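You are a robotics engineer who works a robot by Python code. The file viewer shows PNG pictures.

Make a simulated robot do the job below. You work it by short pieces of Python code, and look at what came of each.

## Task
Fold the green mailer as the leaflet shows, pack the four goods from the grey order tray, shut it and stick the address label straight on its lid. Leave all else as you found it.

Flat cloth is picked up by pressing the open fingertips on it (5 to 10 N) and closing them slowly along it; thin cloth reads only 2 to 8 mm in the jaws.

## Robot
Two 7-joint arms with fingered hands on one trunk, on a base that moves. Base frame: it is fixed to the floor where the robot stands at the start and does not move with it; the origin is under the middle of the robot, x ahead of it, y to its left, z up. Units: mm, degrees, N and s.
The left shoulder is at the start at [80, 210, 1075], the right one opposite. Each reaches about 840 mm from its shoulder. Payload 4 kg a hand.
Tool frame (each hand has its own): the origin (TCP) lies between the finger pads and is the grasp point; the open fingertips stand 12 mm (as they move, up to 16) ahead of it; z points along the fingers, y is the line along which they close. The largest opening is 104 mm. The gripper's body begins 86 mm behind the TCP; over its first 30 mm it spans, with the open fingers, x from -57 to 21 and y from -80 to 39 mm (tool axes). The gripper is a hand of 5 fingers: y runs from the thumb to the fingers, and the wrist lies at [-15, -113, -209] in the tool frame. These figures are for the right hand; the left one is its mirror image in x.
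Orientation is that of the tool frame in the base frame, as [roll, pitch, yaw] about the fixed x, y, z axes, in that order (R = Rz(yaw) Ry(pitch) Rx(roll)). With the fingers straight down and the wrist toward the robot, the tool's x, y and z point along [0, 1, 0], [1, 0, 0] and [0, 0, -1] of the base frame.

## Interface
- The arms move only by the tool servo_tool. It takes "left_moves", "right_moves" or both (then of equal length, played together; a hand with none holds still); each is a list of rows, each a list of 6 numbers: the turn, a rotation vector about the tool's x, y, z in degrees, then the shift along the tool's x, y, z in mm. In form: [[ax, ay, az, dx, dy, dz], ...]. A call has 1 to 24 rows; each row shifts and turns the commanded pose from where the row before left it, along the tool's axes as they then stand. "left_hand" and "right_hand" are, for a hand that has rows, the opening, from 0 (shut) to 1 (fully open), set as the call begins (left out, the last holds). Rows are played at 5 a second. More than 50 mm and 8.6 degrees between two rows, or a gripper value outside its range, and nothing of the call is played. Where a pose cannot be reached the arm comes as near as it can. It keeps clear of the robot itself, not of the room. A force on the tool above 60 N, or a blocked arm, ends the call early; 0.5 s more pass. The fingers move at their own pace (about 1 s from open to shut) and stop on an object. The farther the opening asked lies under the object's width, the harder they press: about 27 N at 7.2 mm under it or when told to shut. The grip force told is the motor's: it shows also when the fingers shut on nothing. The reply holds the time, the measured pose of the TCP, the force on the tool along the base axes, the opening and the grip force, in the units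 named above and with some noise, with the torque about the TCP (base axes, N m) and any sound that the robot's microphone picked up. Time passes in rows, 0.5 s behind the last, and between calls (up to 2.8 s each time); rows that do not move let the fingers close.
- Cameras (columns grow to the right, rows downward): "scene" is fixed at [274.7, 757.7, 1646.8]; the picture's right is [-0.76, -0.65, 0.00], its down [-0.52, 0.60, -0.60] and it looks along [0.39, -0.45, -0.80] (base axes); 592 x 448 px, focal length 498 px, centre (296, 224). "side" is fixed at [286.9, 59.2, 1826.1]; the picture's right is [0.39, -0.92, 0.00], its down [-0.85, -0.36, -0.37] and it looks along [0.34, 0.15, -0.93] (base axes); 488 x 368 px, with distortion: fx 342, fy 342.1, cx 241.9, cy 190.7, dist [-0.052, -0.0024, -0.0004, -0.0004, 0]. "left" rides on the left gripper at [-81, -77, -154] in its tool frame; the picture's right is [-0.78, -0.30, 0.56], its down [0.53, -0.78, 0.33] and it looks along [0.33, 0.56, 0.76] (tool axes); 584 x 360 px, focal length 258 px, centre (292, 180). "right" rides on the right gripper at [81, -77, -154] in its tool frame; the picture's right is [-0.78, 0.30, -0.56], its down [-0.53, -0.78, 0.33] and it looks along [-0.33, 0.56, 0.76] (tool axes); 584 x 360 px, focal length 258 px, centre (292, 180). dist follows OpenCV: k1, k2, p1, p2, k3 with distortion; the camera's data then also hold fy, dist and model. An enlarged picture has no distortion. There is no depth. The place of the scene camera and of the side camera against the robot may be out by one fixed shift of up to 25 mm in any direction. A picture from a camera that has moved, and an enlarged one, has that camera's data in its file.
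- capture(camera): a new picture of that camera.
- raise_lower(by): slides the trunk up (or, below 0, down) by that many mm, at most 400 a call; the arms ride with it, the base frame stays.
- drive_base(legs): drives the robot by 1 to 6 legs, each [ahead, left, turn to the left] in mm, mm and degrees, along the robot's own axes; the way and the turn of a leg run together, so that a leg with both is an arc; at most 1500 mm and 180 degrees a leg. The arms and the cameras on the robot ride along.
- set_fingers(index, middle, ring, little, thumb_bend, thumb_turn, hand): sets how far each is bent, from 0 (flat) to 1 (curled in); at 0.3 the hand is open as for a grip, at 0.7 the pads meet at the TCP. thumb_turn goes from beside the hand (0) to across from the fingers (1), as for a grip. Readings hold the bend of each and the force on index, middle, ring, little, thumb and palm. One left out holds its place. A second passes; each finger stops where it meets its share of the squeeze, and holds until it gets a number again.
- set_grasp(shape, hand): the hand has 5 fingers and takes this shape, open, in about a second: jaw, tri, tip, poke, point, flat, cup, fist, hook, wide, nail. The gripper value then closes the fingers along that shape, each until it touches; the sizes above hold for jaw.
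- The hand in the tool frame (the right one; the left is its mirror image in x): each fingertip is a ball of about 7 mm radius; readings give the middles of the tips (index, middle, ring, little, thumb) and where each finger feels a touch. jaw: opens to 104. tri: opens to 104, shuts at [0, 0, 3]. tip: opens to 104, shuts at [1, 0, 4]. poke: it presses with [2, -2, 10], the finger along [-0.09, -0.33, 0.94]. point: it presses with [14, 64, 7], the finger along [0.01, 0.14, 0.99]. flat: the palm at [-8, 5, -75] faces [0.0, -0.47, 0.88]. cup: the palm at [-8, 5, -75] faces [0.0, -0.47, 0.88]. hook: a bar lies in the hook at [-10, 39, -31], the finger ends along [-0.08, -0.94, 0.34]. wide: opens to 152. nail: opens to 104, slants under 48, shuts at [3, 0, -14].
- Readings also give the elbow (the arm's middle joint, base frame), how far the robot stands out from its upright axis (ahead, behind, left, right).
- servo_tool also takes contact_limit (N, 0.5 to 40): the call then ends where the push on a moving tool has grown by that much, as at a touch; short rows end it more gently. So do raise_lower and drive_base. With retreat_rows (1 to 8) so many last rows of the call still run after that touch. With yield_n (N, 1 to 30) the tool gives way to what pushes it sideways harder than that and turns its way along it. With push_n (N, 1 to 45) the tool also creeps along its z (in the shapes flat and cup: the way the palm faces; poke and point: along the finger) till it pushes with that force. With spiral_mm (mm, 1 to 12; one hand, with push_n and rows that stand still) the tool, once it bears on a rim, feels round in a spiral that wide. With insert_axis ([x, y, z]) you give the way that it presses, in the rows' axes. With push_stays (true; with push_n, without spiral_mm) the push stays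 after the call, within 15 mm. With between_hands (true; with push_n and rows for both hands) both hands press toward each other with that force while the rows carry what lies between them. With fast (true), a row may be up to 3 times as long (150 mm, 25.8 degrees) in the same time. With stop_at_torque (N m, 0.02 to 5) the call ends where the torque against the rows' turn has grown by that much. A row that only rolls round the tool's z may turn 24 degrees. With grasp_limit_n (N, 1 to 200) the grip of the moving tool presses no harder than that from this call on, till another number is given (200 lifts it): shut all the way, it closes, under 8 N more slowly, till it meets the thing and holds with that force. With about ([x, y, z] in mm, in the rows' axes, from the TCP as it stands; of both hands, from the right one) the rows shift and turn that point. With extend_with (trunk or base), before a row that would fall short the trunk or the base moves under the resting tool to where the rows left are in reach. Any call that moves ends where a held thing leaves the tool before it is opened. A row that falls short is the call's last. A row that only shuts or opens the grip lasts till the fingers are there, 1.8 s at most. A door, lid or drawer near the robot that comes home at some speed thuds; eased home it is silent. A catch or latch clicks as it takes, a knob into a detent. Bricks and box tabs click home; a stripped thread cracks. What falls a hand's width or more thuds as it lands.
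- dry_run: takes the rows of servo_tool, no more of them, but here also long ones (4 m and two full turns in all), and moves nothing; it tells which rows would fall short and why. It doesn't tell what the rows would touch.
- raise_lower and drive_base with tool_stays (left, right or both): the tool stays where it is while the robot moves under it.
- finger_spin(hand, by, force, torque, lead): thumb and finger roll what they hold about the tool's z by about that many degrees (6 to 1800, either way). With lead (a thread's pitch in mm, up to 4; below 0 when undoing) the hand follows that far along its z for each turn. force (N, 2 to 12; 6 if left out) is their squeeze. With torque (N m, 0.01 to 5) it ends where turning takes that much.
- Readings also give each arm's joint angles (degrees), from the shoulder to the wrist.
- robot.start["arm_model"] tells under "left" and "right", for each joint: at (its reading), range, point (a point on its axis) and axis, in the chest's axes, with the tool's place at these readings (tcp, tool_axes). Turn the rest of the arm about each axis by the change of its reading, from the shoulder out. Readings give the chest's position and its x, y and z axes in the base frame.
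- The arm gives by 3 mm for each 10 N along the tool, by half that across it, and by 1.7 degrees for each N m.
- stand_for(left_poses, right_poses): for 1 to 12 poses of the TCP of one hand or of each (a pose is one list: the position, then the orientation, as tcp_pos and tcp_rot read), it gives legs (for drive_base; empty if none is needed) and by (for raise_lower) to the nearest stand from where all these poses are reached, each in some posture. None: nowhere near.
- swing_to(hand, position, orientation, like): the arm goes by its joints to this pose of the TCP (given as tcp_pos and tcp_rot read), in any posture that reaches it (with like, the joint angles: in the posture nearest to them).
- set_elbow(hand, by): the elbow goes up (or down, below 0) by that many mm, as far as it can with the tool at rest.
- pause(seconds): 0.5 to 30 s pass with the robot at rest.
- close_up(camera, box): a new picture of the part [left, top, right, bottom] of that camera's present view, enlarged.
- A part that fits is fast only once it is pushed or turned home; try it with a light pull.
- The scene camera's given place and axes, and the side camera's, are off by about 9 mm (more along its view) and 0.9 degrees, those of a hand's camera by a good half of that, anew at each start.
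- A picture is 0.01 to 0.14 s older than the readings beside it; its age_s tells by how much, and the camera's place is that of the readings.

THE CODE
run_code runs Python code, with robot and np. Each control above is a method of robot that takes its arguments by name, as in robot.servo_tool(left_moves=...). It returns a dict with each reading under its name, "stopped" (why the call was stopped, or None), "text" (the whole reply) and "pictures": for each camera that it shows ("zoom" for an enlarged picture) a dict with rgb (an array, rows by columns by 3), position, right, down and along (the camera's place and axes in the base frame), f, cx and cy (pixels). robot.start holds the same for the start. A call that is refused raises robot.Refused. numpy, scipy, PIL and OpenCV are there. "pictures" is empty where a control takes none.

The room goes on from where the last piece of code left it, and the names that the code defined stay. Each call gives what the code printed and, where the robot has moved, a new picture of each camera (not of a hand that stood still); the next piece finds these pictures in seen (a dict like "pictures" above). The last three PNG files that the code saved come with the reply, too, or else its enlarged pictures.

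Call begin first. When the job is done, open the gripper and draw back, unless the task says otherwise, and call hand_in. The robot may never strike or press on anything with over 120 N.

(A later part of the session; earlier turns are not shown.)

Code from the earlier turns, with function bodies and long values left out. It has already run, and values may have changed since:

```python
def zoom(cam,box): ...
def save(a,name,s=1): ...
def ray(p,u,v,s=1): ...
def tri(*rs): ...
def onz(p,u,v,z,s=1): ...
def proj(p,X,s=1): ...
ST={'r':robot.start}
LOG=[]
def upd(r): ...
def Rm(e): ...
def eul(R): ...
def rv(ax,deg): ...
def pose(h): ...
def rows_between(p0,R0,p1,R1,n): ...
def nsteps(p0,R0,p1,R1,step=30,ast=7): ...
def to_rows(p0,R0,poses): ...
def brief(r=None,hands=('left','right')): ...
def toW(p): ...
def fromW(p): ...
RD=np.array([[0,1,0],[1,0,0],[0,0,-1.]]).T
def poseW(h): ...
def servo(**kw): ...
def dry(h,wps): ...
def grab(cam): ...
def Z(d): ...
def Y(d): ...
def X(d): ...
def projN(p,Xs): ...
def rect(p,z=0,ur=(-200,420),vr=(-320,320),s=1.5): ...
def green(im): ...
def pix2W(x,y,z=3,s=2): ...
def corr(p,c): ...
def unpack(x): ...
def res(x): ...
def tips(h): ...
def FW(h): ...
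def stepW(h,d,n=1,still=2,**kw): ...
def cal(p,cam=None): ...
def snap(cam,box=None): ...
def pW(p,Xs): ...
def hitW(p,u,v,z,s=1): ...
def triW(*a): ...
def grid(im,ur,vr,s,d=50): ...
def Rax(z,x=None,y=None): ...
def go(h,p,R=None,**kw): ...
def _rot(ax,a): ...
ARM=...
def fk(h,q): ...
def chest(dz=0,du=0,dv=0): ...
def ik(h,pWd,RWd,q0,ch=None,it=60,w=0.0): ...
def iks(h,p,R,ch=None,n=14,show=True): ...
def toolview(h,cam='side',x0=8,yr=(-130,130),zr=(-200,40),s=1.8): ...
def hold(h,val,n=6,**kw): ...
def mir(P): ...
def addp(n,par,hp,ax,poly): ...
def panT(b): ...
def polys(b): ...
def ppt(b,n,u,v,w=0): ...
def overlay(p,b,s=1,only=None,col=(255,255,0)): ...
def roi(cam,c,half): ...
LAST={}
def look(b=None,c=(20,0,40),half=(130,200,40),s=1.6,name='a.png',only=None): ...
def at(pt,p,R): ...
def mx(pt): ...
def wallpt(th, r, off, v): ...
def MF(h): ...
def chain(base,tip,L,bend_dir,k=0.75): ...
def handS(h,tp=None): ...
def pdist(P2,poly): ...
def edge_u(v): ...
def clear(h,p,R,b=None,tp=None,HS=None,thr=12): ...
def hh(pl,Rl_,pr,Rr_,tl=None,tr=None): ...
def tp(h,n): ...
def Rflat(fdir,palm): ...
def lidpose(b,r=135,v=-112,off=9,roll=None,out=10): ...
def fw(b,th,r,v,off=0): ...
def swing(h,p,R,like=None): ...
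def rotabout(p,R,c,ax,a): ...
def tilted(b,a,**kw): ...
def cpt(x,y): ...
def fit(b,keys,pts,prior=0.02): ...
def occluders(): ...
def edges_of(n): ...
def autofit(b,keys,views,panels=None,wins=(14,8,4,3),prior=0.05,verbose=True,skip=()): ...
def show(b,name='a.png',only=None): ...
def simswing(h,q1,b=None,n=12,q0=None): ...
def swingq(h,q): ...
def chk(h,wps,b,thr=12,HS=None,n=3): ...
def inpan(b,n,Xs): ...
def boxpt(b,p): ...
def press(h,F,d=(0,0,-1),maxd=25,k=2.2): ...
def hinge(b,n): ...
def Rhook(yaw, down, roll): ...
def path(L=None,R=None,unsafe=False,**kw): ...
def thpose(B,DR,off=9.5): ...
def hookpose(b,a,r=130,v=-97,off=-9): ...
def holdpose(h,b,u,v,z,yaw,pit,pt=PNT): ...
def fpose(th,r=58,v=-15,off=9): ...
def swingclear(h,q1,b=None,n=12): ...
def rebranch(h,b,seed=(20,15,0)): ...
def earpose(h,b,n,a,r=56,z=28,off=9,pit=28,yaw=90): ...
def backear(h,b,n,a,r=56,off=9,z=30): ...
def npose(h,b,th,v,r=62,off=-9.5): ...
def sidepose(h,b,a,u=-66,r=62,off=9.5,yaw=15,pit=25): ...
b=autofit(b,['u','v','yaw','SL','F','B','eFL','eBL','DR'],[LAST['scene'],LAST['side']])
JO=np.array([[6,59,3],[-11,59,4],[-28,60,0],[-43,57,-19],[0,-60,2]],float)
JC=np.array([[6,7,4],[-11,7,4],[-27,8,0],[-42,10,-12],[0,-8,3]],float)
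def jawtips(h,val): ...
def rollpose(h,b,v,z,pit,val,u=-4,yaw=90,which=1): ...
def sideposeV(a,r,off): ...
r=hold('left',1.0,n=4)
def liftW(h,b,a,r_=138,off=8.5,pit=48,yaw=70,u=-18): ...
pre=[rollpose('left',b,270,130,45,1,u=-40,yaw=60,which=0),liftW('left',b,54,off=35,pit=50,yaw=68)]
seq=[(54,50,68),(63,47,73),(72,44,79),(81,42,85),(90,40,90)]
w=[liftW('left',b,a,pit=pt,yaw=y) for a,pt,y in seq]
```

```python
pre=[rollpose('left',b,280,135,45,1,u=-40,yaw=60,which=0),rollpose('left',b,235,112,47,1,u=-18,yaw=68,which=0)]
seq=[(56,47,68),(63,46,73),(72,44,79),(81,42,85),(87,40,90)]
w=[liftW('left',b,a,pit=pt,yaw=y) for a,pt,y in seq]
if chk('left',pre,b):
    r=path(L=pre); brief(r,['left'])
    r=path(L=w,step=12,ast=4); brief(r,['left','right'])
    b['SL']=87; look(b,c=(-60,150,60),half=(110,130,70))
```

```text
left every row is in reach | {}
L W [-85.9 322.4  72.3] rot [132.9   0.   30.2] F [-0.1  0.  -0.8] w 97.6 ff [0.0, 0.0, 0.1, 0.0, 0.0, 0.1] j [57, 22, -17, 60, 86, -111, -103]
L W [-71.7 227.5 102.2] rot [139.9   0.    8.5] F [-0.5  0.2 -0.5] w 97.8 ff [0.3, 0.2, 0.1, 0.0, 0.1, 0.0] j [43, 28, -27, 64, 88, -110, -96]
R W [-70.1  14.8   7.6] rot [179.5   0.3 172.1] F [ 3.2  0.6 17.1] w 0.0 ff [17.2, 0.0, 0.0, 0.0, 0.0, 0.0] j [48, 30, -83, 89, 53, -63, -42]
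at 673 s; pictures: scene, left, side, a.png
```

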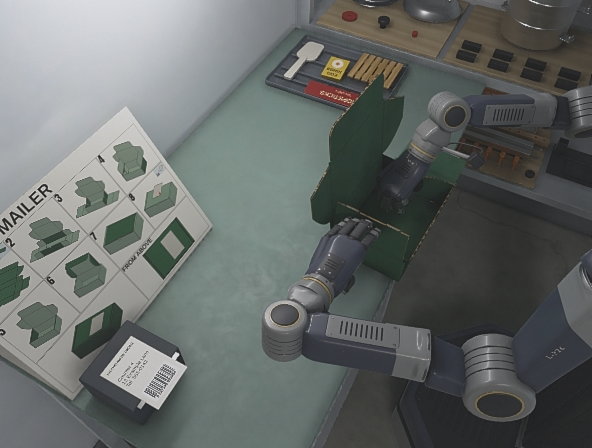

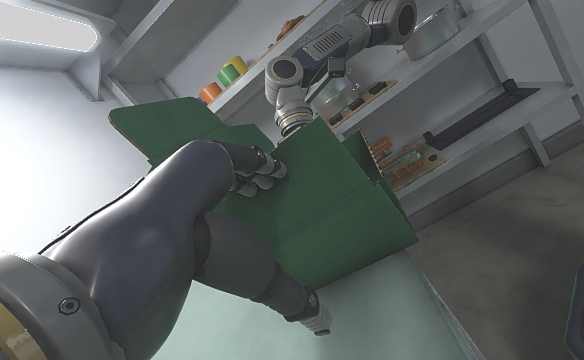

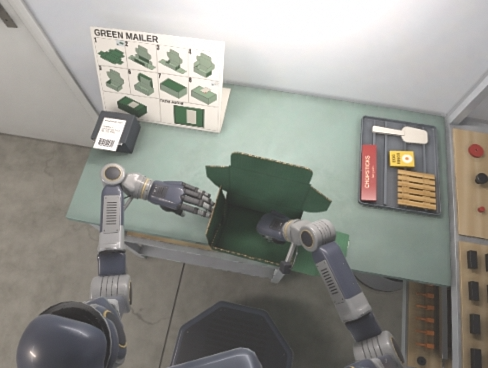

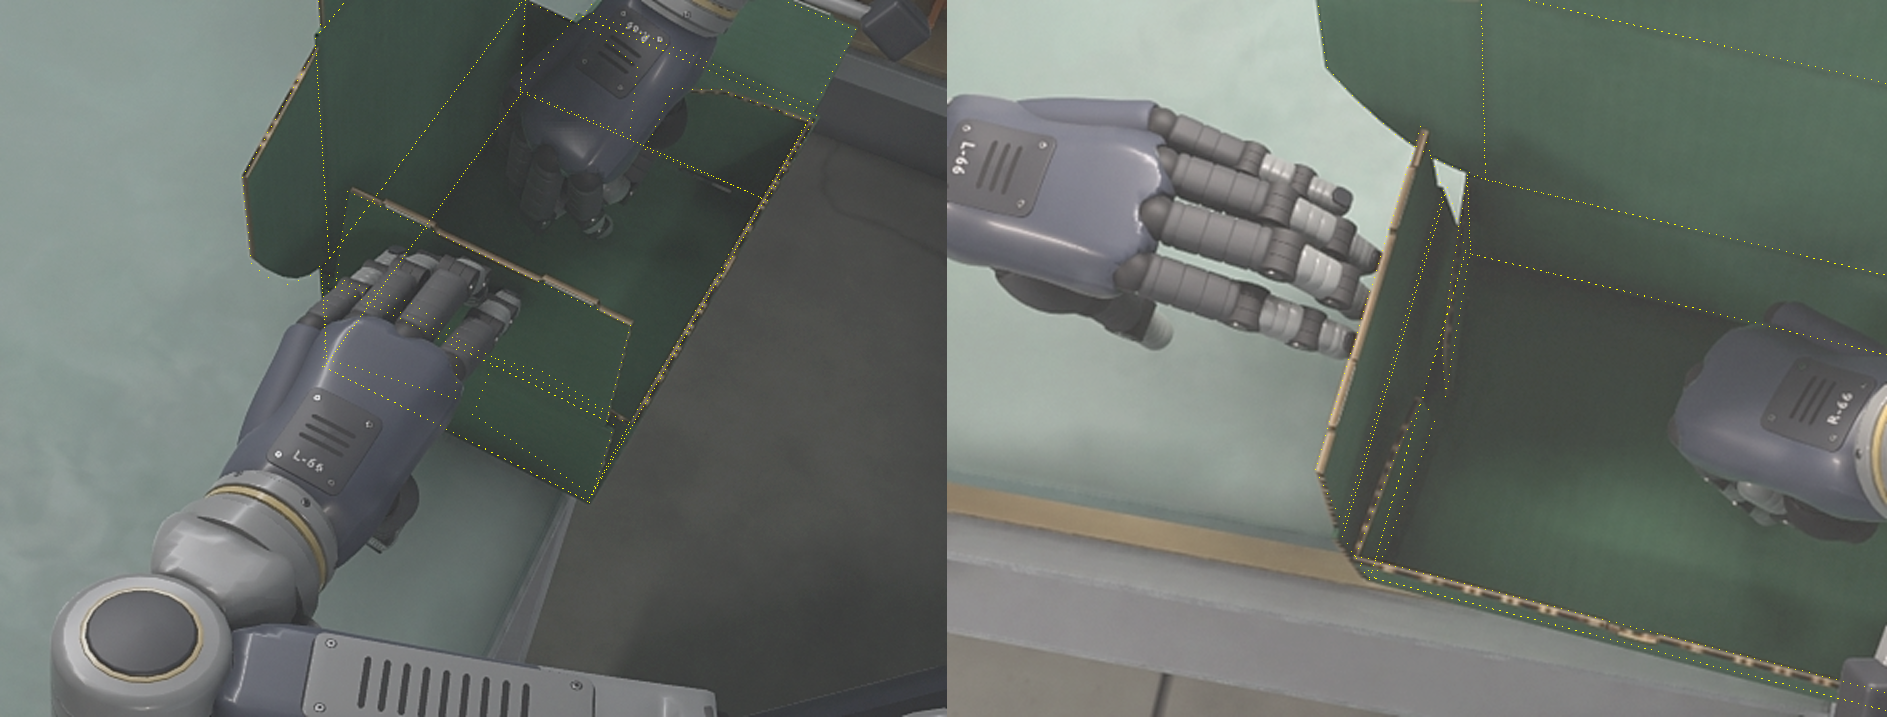

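```python
def flapV(phi,r_,off=8.5):
    a=np.radians(phi); hv=117.5-6*np.sin(a/2); hz=77.9+6*np.cos(a/2)
    return hv-r_*np.sin(a)+off*np.cos(a), hz+r_*np.cos(a)+off*np.sin(a)
def tipsB(h,b): 
    t=(tips(h)-[b['u'],b['v'],0])@Z(b['yaw']); return t.round(1)
seq=[(0,56,40),(15,56,38),(30,56,35),(45,55,32),(60,54,30),(70,54,28)]
w=[rollpose('left',b,*flapV(f,r_),pt,1,u=-1) for f,r_,pt in seq]
for (f,r_,pt),(p,R) in zip(seq,w): print(f,clear('left',p,R,dict(b,SL=90,PL=f/2,IL=f/2)), hh(p,R,*poseW('right')))
if chk('left',w,None):
    for k in (slice(0,3),slice(3,6)):
        r=path(L=w[k],step=8,ast=4); brief(r,['left','right'])
    print(tipsB('left',b))
    b.update(SL=90,PL=35,IL=35); look(b,c=(-60,150,60),half=(110,130,70))
```

```text
0 {'IL': (-0.3, 'mid3')} (np.float64(116.1), 'mid3', 'idx1')
15 {'IL': (-0.4, 'mid3')} (np.float64(101.9), 'mid3', 'idx1')
30 {'IL': (-0.4, 'mid3')} (np.float64(86.7), 'mid3', 'idx1')
45 {'IL': (-0.4, 'mid3')} (np.float64(71.5), 'mid3', 'idx1')
60 {'IL': (-0.4, 'mid3')} (np.float64(57.7), 'mid3', 'idx1')
70 {'IL': (-0.4, 'mid3')} (np.float64(49.6), 'mid3', 'idx1')
left every row is in reach | {}
L W [-73.8 193.7 105.9] rot [144.7   0.    8.2] F [ 0.1  1.5 -0.8] w 99.4 ff [0.0, 1.6, 0.0, 0.0, 0.1, 0.1] j [41, 25, -29, 73, 85, -106, -90]
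R W [-70.1  14.9   7.5] rot [179.5   0.3 172.1] F [ 3.2  0.8 17. ] w 0.0 ff [17.8, 0.1, 0.1, 0.0, 0.0, 0.1] j [48, 30, -83, 89, 53, -63, -42]
L W [-75.7 166.4  85.9] rot [151.9   0.    8.5] F [0.4 0.  2.3] w 99.9 ff [0.0, 1.7, 0.0, 0.1, 0.0, 0.0] j [38, 22, -32, 78, 77, -101, -88]
R W [-70.2  14.9   7.6] rot [179.5   0.3 172.1] F [ 3.8  1.3 18. ] w 0.0 ff [17.8, 0.0, 0.0, 0.1, 0.0, 0.0] j [48, 30, -83, 89, 53, -62, -42]
[[-18.8  66.1 111.3]
 [ -1.3  63.7 110.6]
 [ 15.8  67.2 113.2]
 [ 31.   77.7 129. ]
 [-12.7 171.7  57. ]]
at 676 s; pictures: scene, left, side, a.png
```

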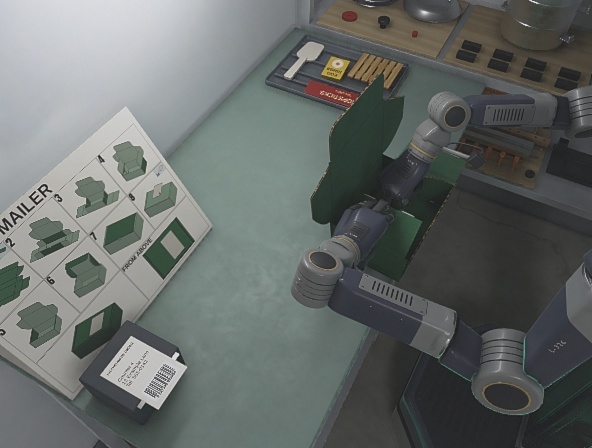

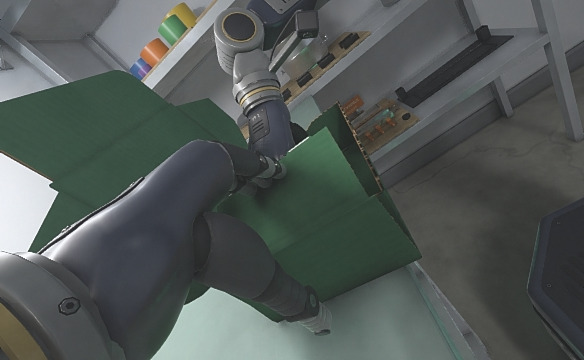

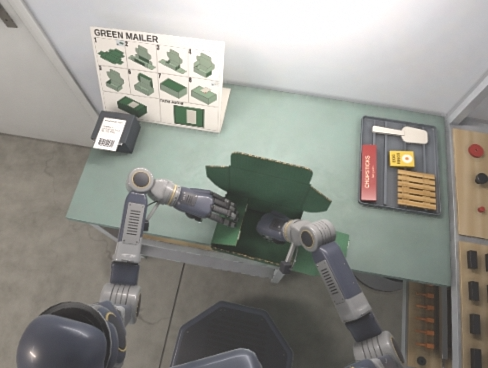

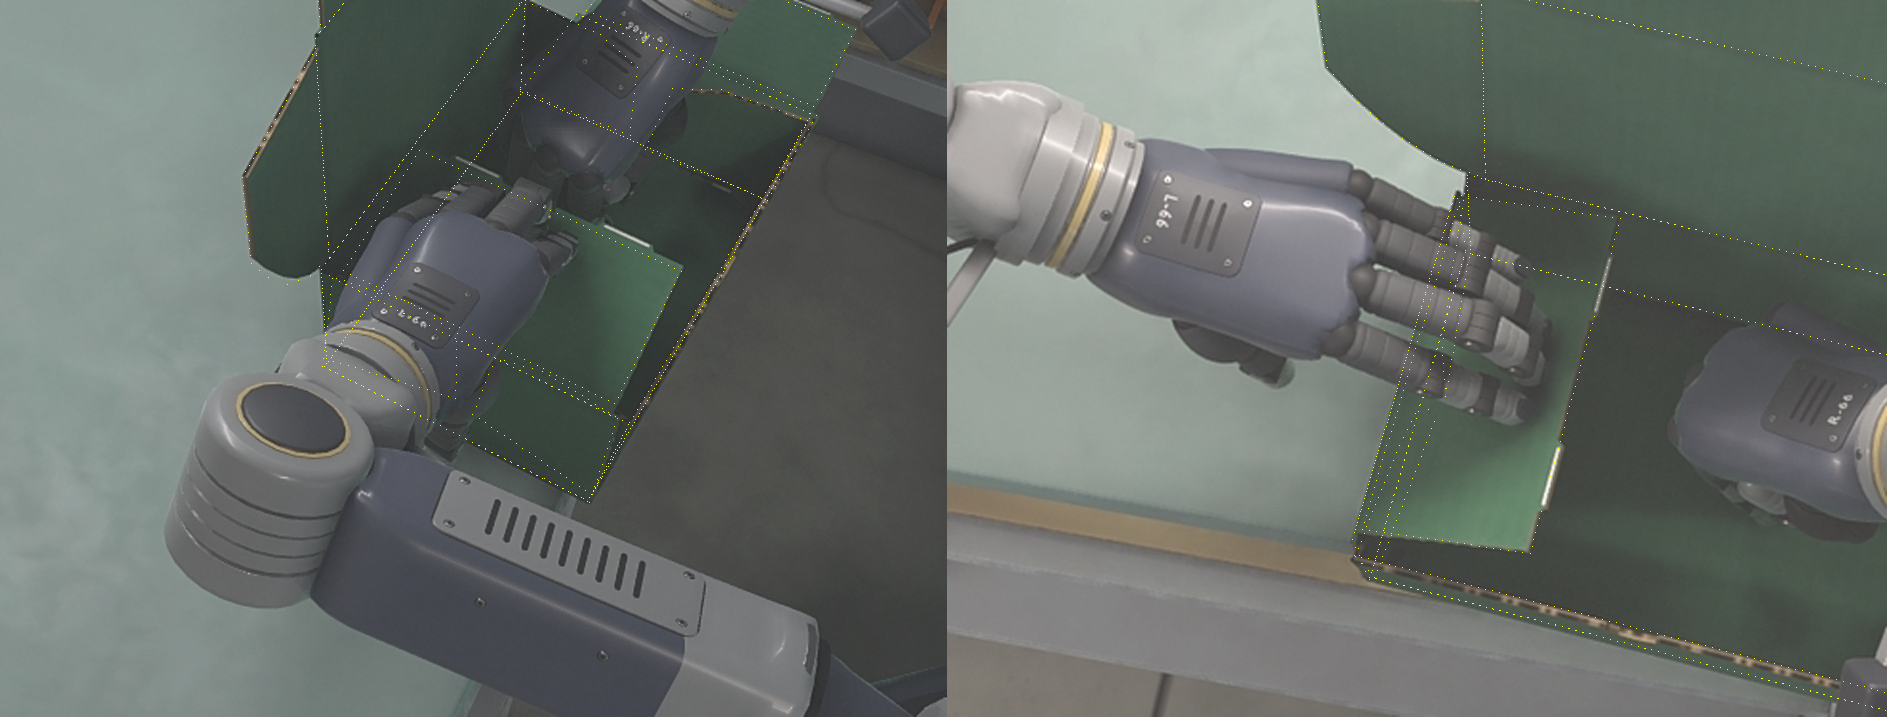

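```python
def rollstep(h,b,phi,r_,tv,tz,u=-1,off=8.5,n=3,still=1,do=True,**kw):
    fv,fz=flapV(phi,r_,off); sep=np.hypot(tv-fv,tz-fz); val=float(np.clip((sep-15)/104,0,1)); pit=np.degrees(np.arctan2(fz-tz,tv-fv))
    p,R=rollpose(h,b,fv,fz,pit,val,u=u)
    if not do: return val,pit,p,R
    c=poseW(h); n=max(n,nsteps(*c,p,R,10,4)); rows=to_rows(*c,rows_between(*c,p,R,n))+[[0]*6]*still
    r=servo(**{h+'_moves':rows,h+'_hand':val},**kw); t=tipsB(h,b)
    print(phi,'val %.2f pit %.0f'%(val,pit),'mid',t[1],'want',round(fv),round(fz),'th',t[4],'ff',r[h+'_finger forces'],'F',FW(h).round(1),r['stopped'] or '',[l for l in r['text'].split('\n') if 'ound' in l or 'click' in l])
    return r
for a in ((72,54,159,60),(77,54,147,60),(83,54,136,60),(91,54,129,59),(100,53,127,57),(110,53,127,55)):
    r=rollstep('left',b,*a)
    if r['stopped']: break
b.update(SL=90,PL=55,IL=55); look(b,c=(-60,150,60),half=(110,130,70)); brief(r,['right'])
```

```text
72 val 0.87 pit 27 mid [ -1.2  67.4 106.2] want 65 108 th [-12.5 143.3  65.8] ff [1.6, 0.7, 0.0, 0.0, 0.0, 0.0] F [-0.4  0.3  2.4]  []
77 val 0.76 pit 27 mid [ -1.9  65.  102.2] want 63 103 th [-12.  147.5  61. ] ff [0.1, 1.3, 0.0, 0.1, 0.0, 0.0] F [0.1 0.6 1.9]  []
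83 val 0.66 pit 26 mid [ 0.1 59.8 98.7] want 61 97 th [-10.9 137.2  60.6] ff [0.0, 1.4, 0.0, 0.0, 0.0, 0.1] F [-0.4  0.7  0.9]  []
91 val 0.59 pit 24 mid [-1.  58.4 89.8] want 59 90 th [-12.4 127.8  59.9] ff [0.1, 1.7, 0.0, 0.0, 0.1, 0.0] F [-0.7 -0.4  1.7]  []
100 val 0.55 pit 19 mid [-1.3 59.6 81. ] want 59 81 th [-11.7 127.9  57.3] ff [0.0, 2.6, 0.1, 0.0, 0.0, 0.1] F [-0.   0.5  2.3]  []
110 val 0.52 pit 14 mid [-0.8 60.8 73. ] want 60 71 th [-11.9 127.7  57.4] ff [0.0, 3.8, 0.0, 0.0, 0.0, 0.0] F [0.2 0.6 3.5]  []
R W [-70.2  15.    7.5] rot [179.5   0.3 172.1] F [ 3.9  1.8 18.2] w 0.0 ff [17.6, 0.0, 0.0, 0.1, 0.0, 0.0] j [48, 30, -83, 89, 53, -62, -42]
at 684 s; pictures: scene, left, side, a.png
```

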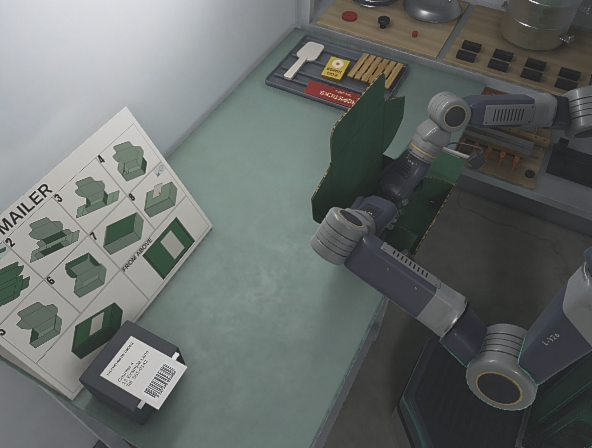

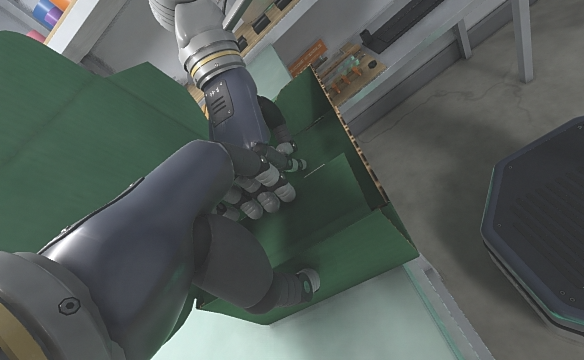

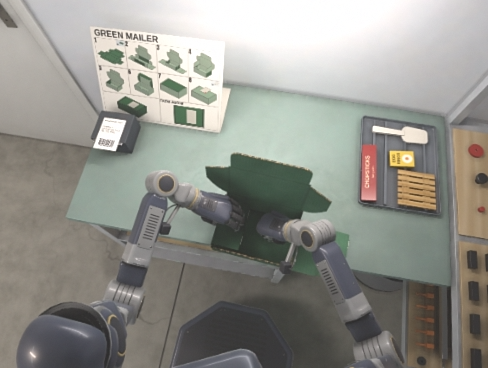

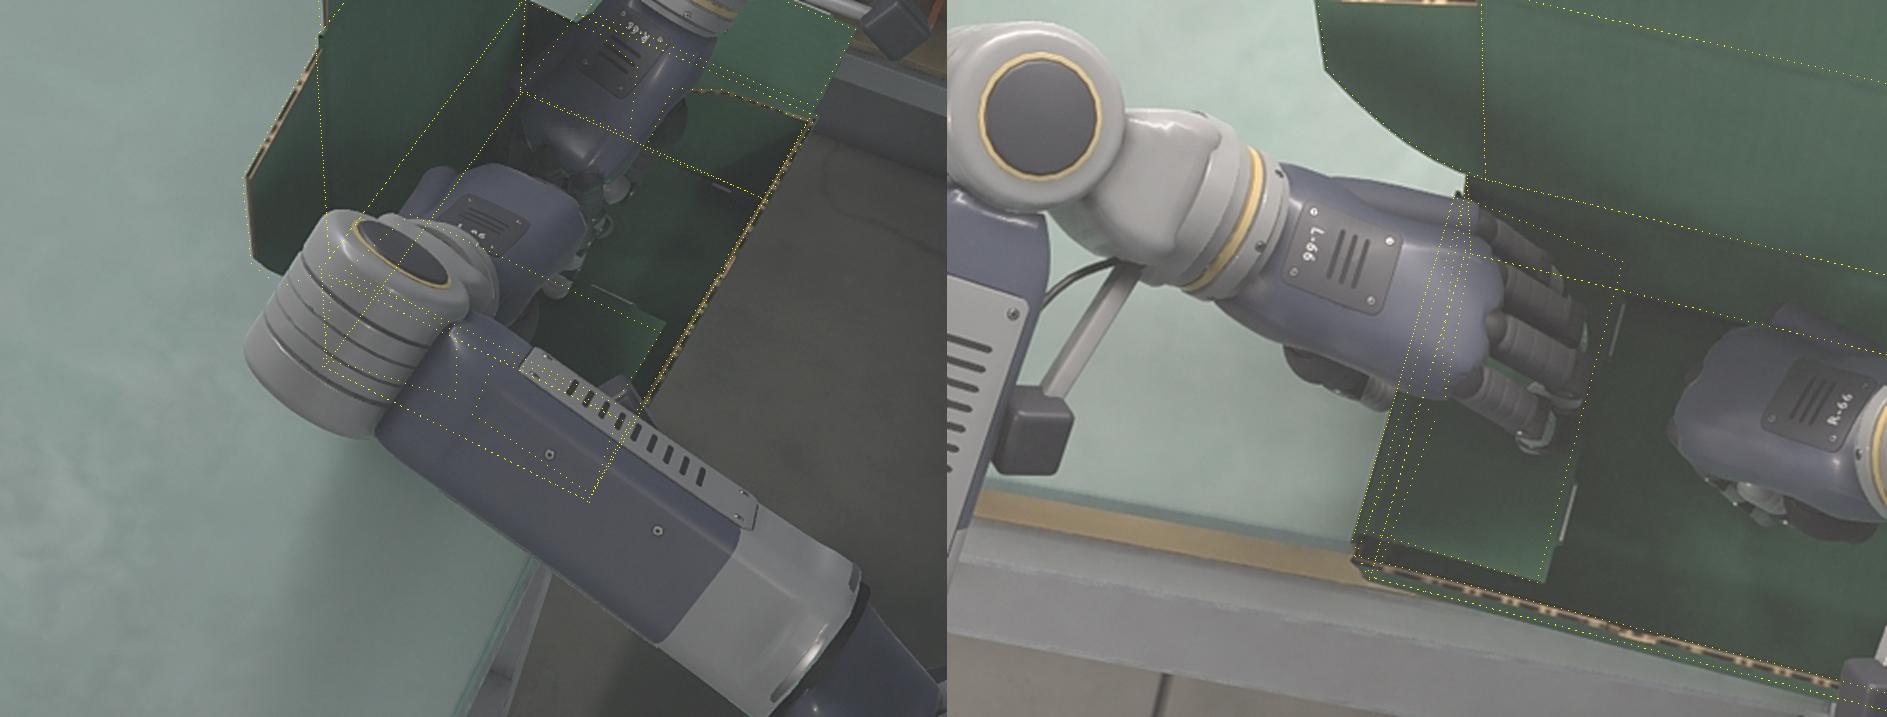

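```python
for a in ((120,53,126.5,53),(130,52,126.5,50),(140,52,126.5,44),(150,52,126.5,39)):
    r=rollstep('left',b,*a,grasp_limit_n=20)
    if r['stopped'] or sum(r['left_finger forces'][:4])>14: break
b.update(SL=90,PL=a[0]/2,IL=a[0]/2); look(b,c=(-60,150,60),half=(110,130,70)); brief(r,['right']); print(r['text'][-600:])
```

```text
120 val 0.48 pit 8 mid [-1.4 60.9 59.7] want 62 62 th [-11.8 126.5  50.7] ff [0.4, 1.8, 0.0, 0.1, 0.8, 0.1] F [-0.1  0.9  2.5]  []
130 val 0.43 pit 3 mid [ 0.5 69.9 54.7] want 67 54 th [-10.8 125.7  52.5] ff [0.7, 1.1, 0.2, 0.0, 3.8, 0.1] F [0.5 1.9 0.4]  []
140 val 0.38 pit 2 mid [-2.3 69.9 45.6] want 72 46 th [-12.9 127.1  45.2] ff [0.8, 0.1, 1.3, 0.0, 1.4, 0.0] F [-0.4  0.1  1.7]  []
150 val 0.32 pit -0 mid [ 0.1 83.6 40. ] want 78 39 th [-11.8 125.2  41.2] ff [2.2, 0.1, 0.0, 0.0, 4.9, 0.0] F [-1.8  2.6  3.3]  []
R W [-70.2  15.2   7.5] rot [179.5   0.3 172.1] F [ 3.1  1.2 17.8] w 0.0 ff [17.8, 0.0, 0.0, 0.0, 0.0, 0.0] j [48, 30, -83, 89, 53, -62, -42]
0.0, 0.0, 0.0]
right_fingertips: [[4.3, -10.8, -2.3], [-8.9, -5.3, -47.3], [-25.1, -7.4, -54.7], [-36.9, -9.2, -61.4], [6.6, -3.6, -41.4]]
right_touch: [[7.1, -9.7, 6.4], -, -, -, -]
right_joint angles: [48.2, 29.7, -82.9, 88.6, 53.2, -62.5, -41.7]
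right_elbow: [333.0, -243.9, 967.6]
left joints allow a turn about the tool's z of: [140.0, -160.0]
trunk travel left (down, up): [-605.0, 235.0]
robot x, y, heading: [110.2, 53.4, 10.9]
stands out: [493.0, 270.0, 338.0, 406.0]
chest position: [111.1, 53.5, 1229.6]
chest axes: [[0.9818, 0.19, -0.0008], [-0.19, 0.9818, -0.0008], [0.0006, 0.001, 1.0]]
at 689 s; pictures: scene, left, side, a.png
```

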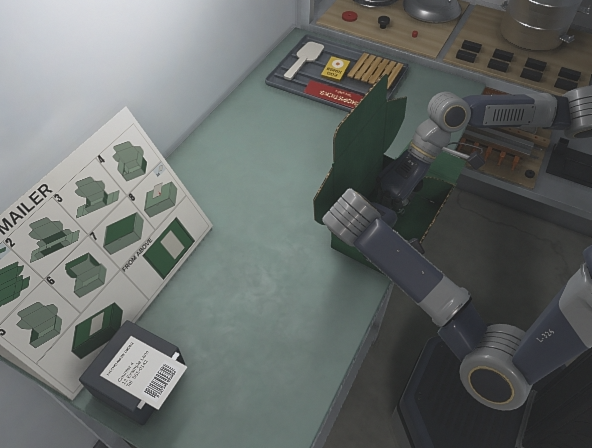

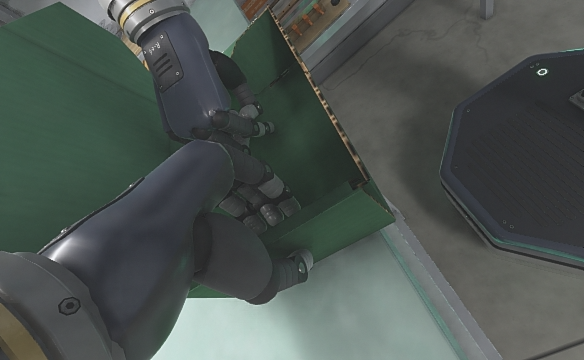

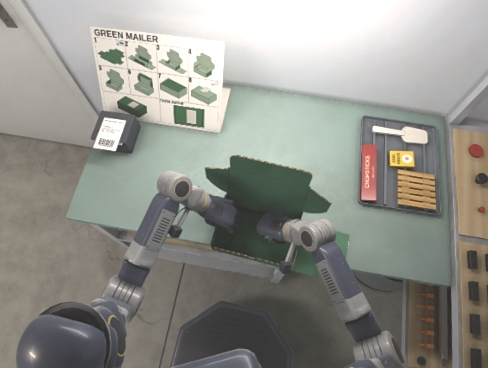

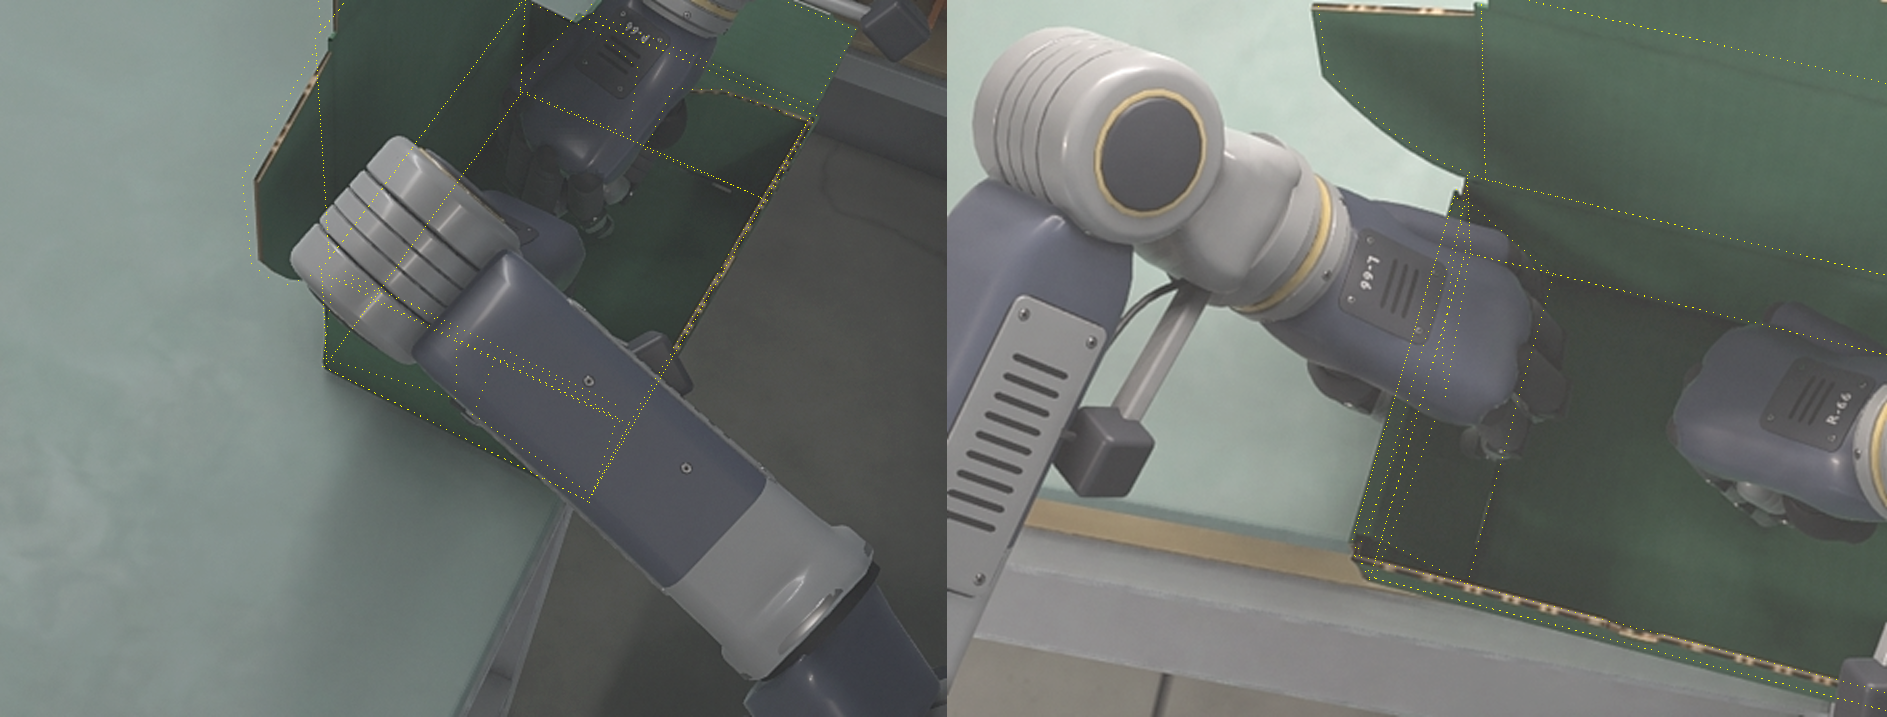

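```python
for a in ((158,52,127.5,35),(165,52,127.5,31),(172,52,127.5,28),(180,53,127.5,26)):
    r=rollstep('left',b,*a,grasp_limit_n=20,still=2)
    print(r['text'][:300].replace('\n',' | '))
    if r['stopped'] or sum(r['left_finger forces'][:4])>16: break
b.update(SL=90,PL=a[0]/2,IL=a[0]/2); look(b,c=(-60,150,60),half=(110,130,70)); brief(r,['right','left'])
```

```text
158 val 0.27 pit -1 mid [-2.1 83.7 34.9] want 84 34 th [-12.5 127.1  36.2] ff [1.4, 0.7, 0.0, 0.0, 2.8, 0.0] F [0.7 0.4 0.3]  []
t: 690.7 | left_tcp_pos: [506.1, 226.9, 819.7] | left_tcp_rot: [-178.8, 0.0, 8.0] | left_wrist_force: [0.6, 0.5, 0.3] | left_mean force: [0.98, 0.4, 2.05] | left_torque: [-0.04, -0.01, -0.02] | left_gripper_width: 29.0 | left_finger_force: 0.0 | left_shape: jaw | left_bend: [0.6, 0.6, 0.61, 0.62, 0.58, 1.0] | left_fing
165 val 0.22 pit -1 mid [-1.2 90.7 27.4] want 90 31 th [-12.2 127.1  30.8] ff [0.7, 0.2, 0.5, 0.1, 1.1, 0.0] F [-0.8  0.8  1.6]  []
t: 692.2 | left_tcp_pos: [506.1, 231.4, 813.5] | left_tcp_rot: [-179.3, -0.2, 8.5] | left_wrist_force: [-0.9, 0.6, 1.6] | left_mean force: [-1.13, 0.9, 4.44] | left_torque: [-0.01, 0.02, -0.05] | left_gripper_width: 22.6 | left_finger_force: 1.5 | left_shape: jaw | left_bend: [0.63, 0.62, 0.64, 0.66, 0.61, 1.0] | left_
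172 val 0.16 pit 0 mid [-0.3 95.9 30.3] want 96 28 th [-12.5 124.8  30.7] ff [2.2, 1.1, 0.6, 0.1, 2.7, 0.0] F [-0.7 -1.8  1.4]  []
t: 693.7 | left_tcp_pos: [506.0, 233.1, 814.5] | left_tcp_rot: [-179.9, 0.0, 8.1] | left_wrist_force: [-0.3, -1.9, 1.4] | left_mean force: [-0.77, -0.32, 1.11] | left_torque: [-0.01, 0.02, 0.02] | left_gripper_width: 18.6 | left_finger_force: 4.7 | left_shape: jaw | left_bend: [0.64, 0.64, 0.65, 0.67, 0.63, 1.0] | left
180 val 0.09 pit -3 mid [ -0.3 101.7  29.5] want 103 25 th [-11.1 124.5  31.1] ff [10.1, 4.0, 2.0, 0.4, 13.6, 0.1] F [ 0.2 -3.1  7.4]  []
t: 695.0 | left_tcp_pos: [506.2, 235.9, 812.9] | left_tcp_rot: [-178.0, 0.2, 8.6] | left_wrist_force: [0.8, -3.0, 7.4] | left_mean force: [0.2, -3.29, 6.24] | left_torque: [-0.08, -0.05, -0.02] | left_gripper_width: 14.4 | left_finger_force: 18.6 | left_shape: jaw | left_bend: [0.68, 0.67, 0.67, 0.68, 0.65, 1.0] | left
R W [-70.8  14.1   7.3] rot [179.6   0.2 172.1] F [ 1.7  1.3 17.7] w 0.0 ff [17.7, 0.0, 0.0, 0.0, 0.0, 0.1] j [48, 30, -83, 89, 53, -63, -42]
L W [-75.  160.1  31.6] rot [-178.     0.2    8.6] F [ 0.2 -3.1  7.4] w 14.4 ff [10.1, 4.0, 2.0, 0.4, 13.6, 0.1] j [33, 23, -44, 85, 50, -94, -75]
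at 695 s; pictures: scene, left, side, a.png
```

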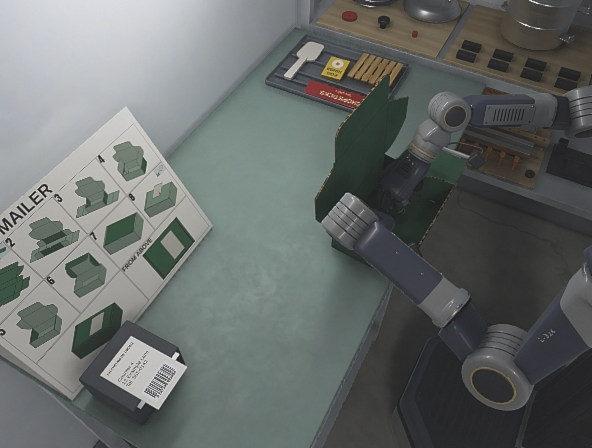

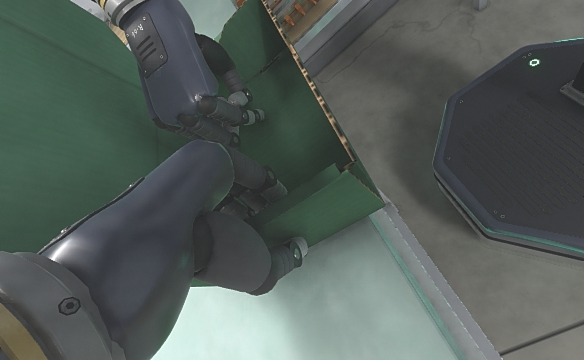

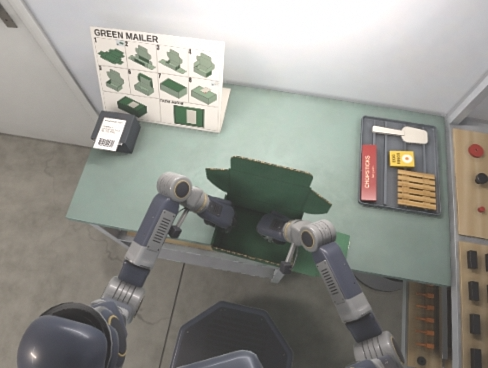

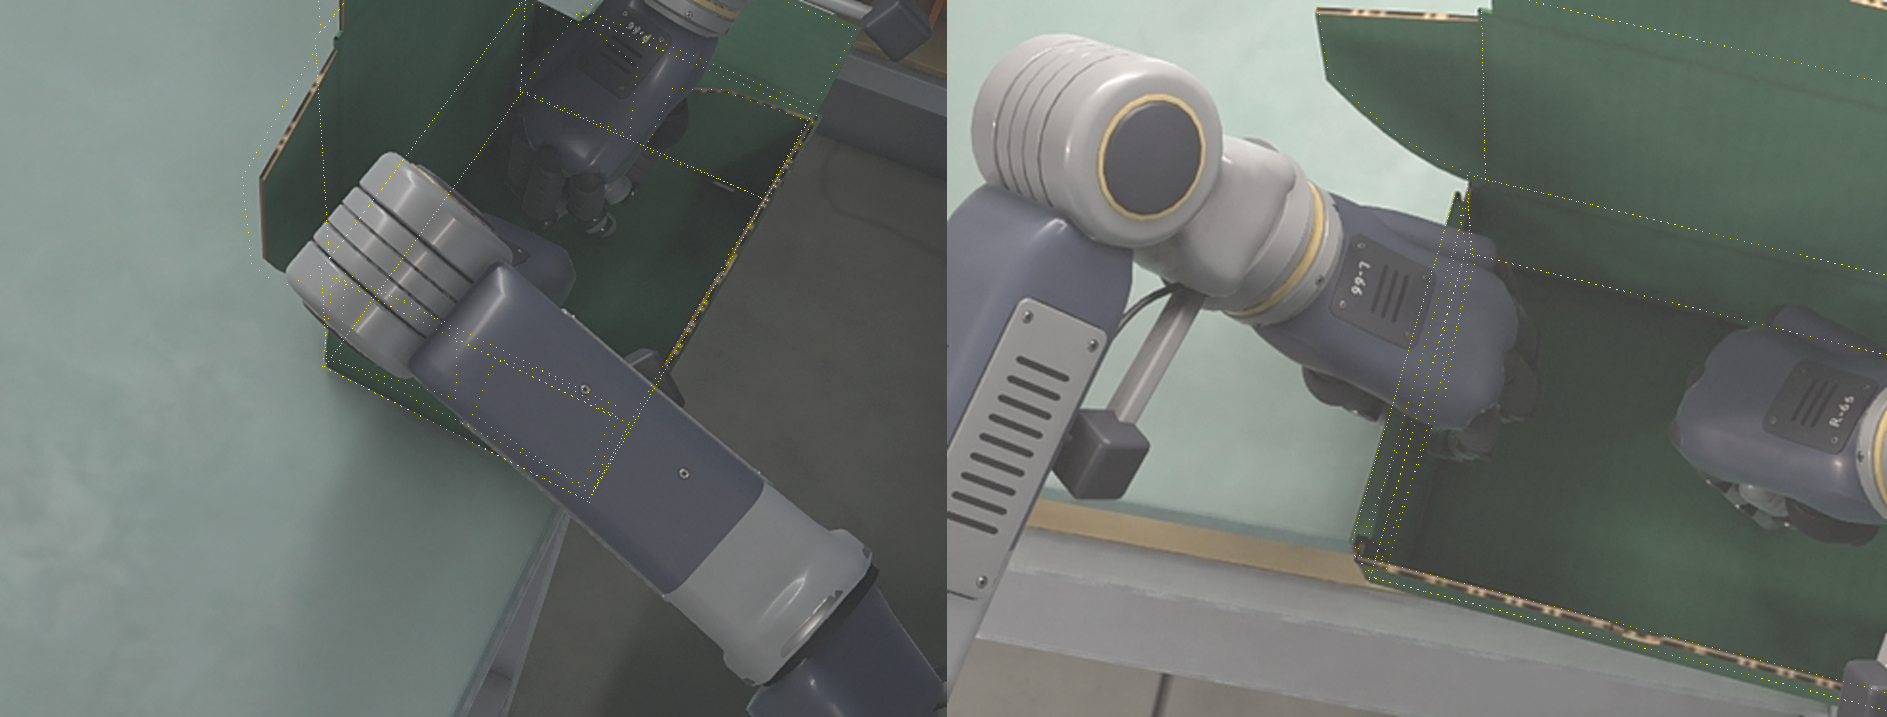

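```python
for t in LOG[-5:]:
    print([l for l in t.split('\n') if not l.startswith(('left_','right_','chest','robot x','stands','trunk','left j','right j'))])
print(r.keys())
pr=robot.capture(camera='right')['pictures']['right']
save(pr['rgb'],'b.png',2)
```

```text
['t: 689.2']
['t: 690.7']
['t: 692.2']
['t: 693.7']
['t: 695.0']
dict_keys(['stopped', 'text', 't', 'left_tcp_pos', 'left_tcp_rot', 'left_wrist_force', 'left_mean force', 'left_torque', 'left_gripper_width', 'left_finger_force', 'left_shape', 'left_bend', 'left_finger forces', 'left_fingertips', 'left_touch', 'left_joint angles', 'left_elbow', 'right_tcp_pos', 'right_tcp_rot', 'right_wrist_force', 'right_mean force', 'right_torque', 'right_gripper_width', 'right_finger_force', 'right_shape', 'right_bend', 'right_finger forces', 'right_fingertips', 'right_touch', 'right_joint angles', 'right_elbow', "left joints allow a turn about the tool's z of", 'trunk travel left (down, up)', 'robot x, y, heading', 'stands out', 'chest position', 'chest axes', 'pictures'])
at 695 s; pictures: b.png
```

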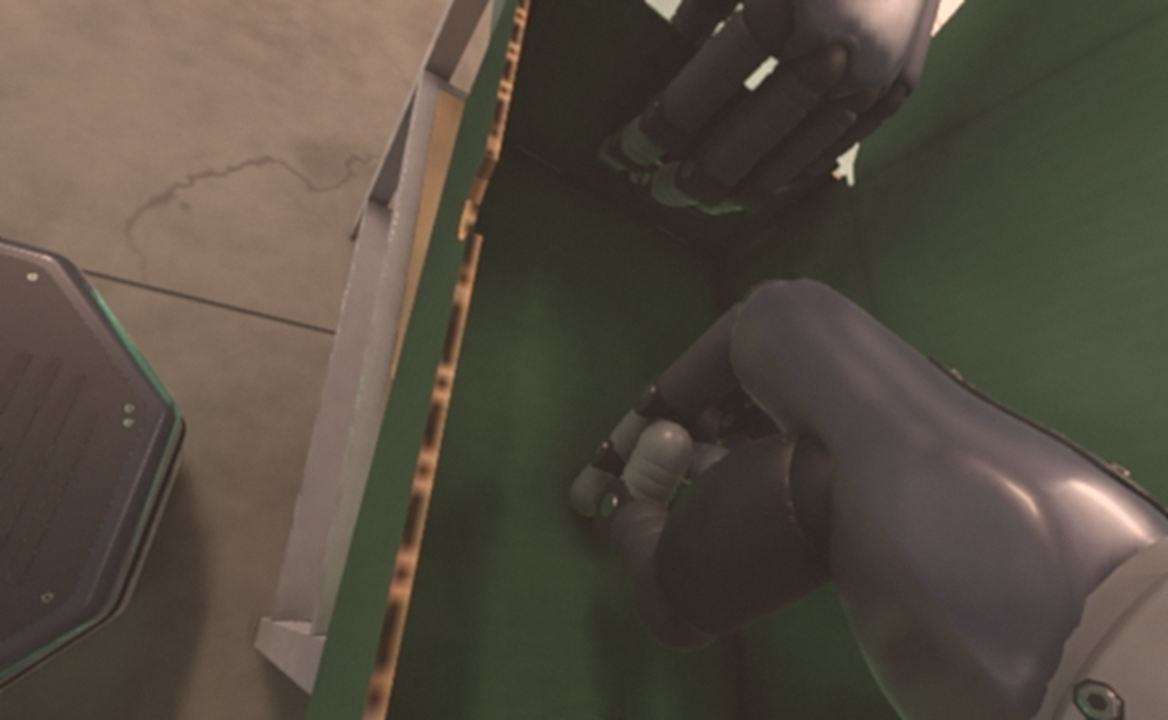

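```python
def bright(a,g=None):
    a=a.astype(float); g=g or 110/np.median(a.max(-1)); return np.clip(a*g,0,255).astype(np.uint8)
z1=snap('right',[245,40,395,150]); save(bright(z1['rgb']),'b.png',2)
z2=snap('left',[240,130,400,250]); save(bright(z2['rgb']),'c.png',2)
print(ST['r']['left_touch'],ST['r']['left_fingertips'],tipsB('left',b))
```

```text
[[-6.7, 6.9, 4.9], [11.1, 6.7, 3.4], [28.0, 7.6, -0.1], [43.5, 6.5, -10.9], [0.0, -6.0, 1.2]] [[-7.2, 12.0, 3.0], [11.1, 11.5, 1.7], [28.4, 12.2, -1.3], [42.8, 11.2, -12.5], [0.4, -11.4, 0.9]] [[-18.6 101.1  28.2]
 [ -0.3 101.7  29.5]
 [ 17.  100.9  32.4]
 [ 31.5 101.6  43.6]
 [-11.1 124.5  31.1]]
at 695 s; pictures: b.png, c.png
```

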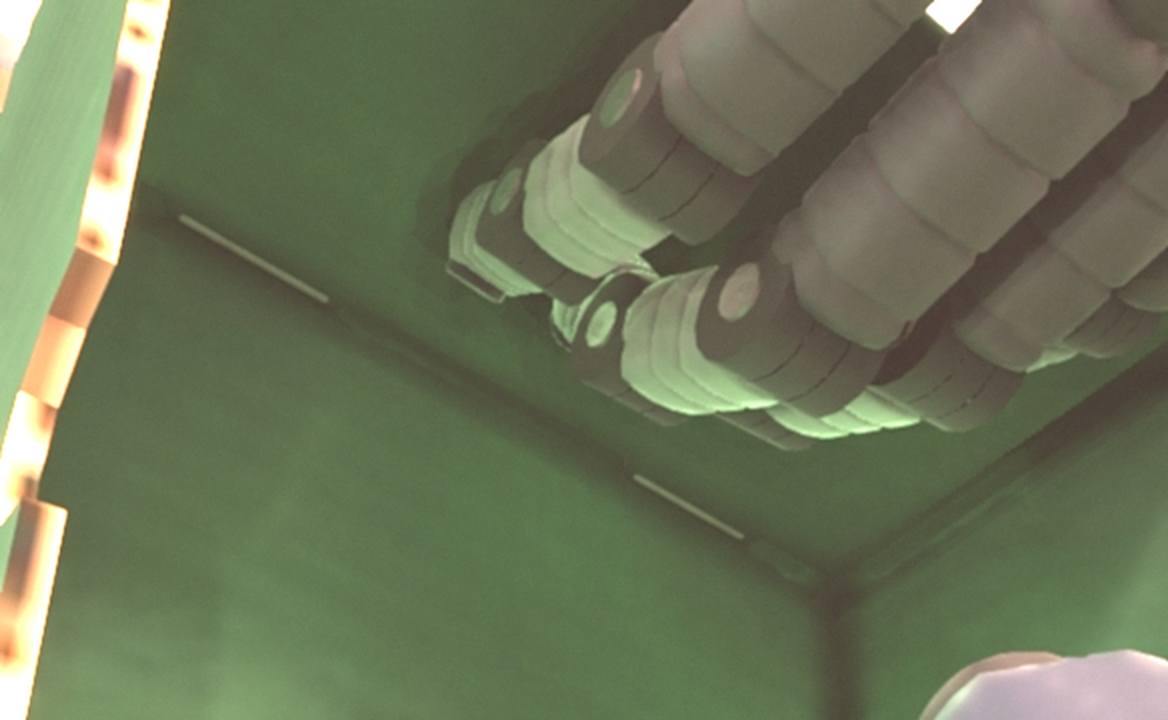

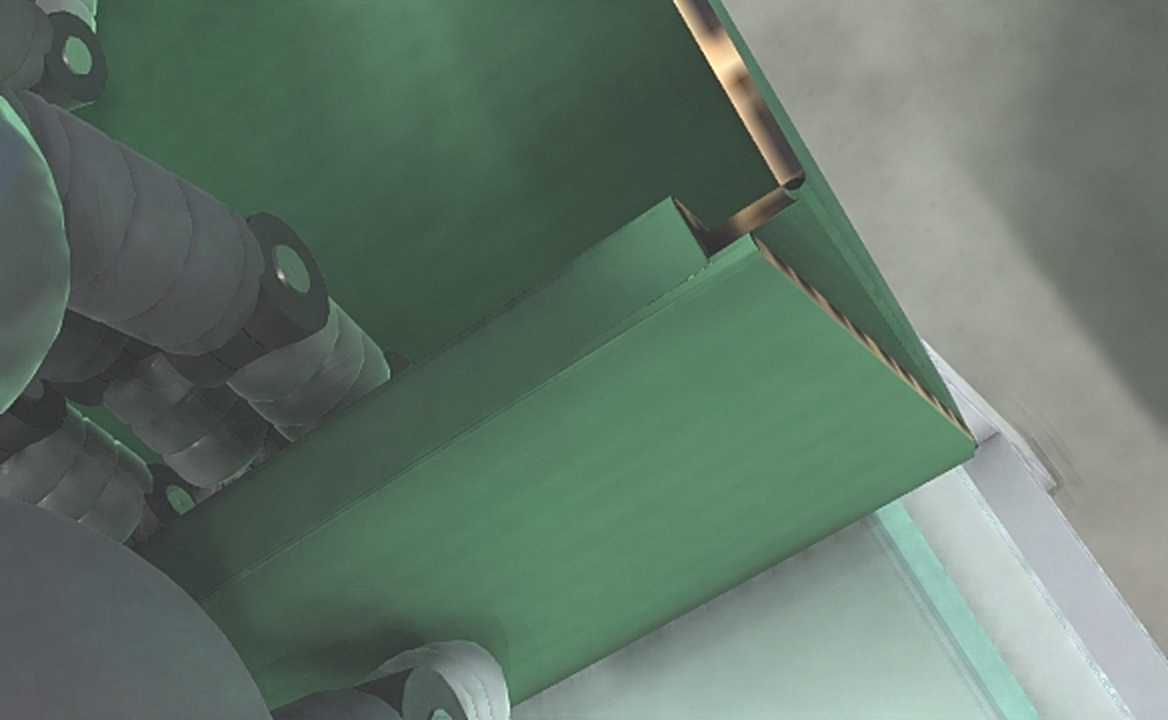

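```python
def snd(r): return [l for l in r['text'].split('\n') if not l.startswith(('left_','right_','chest','robot x','stands','trunk','left j','right j'))]
r=hold('left',0.0,n=8,grasp_limit_n=40); brief(r,['left','right']); print(snd(r),r['left_finger_force'],r['left_touch'],tipsB('left',b))
z1=snap('right',[245,40,395,150]); save(bright(z1['rgb']),'b.png',2)
```

```text
L W [-75.6 161.   32.6] rot [-177.7    0.2    8.5] F [-0.1 -0.6  3.9] w 10.5 ff [11.8, 5.4, 2.4, 1.8, 21.2, 0.0] j [33, 23, -44, 85, 50, -94, -76]
R W [-71.7  14.5   6.8] rot [179.7   0.2 172.1] F [ 0.4 -1.6 17.4] w 0.0 ff [17.0, 0.0, 0.0, 0.0, 0.0, 0.0] j [48, 30, -83, 89, 53, -63, -42]
['t: 696.9'] 26.8 [[-4.4, 4.6, 3.5], [9.5, 5.5, 2.0], [27.6, 5.5, 0.0], [41.7, 4.5, -12.5], [-0.7, -4.1, 1.6]] [[-16.2 105.8  28.6]
 [ -2.5 104.6  29.6]
 [ 14.6 104.4  32.7]
 [ 29.6 103.2  43.3]
 [-12.7 123.   31.7]]
at 697 s; pictures: scene, left, side, b.png
```

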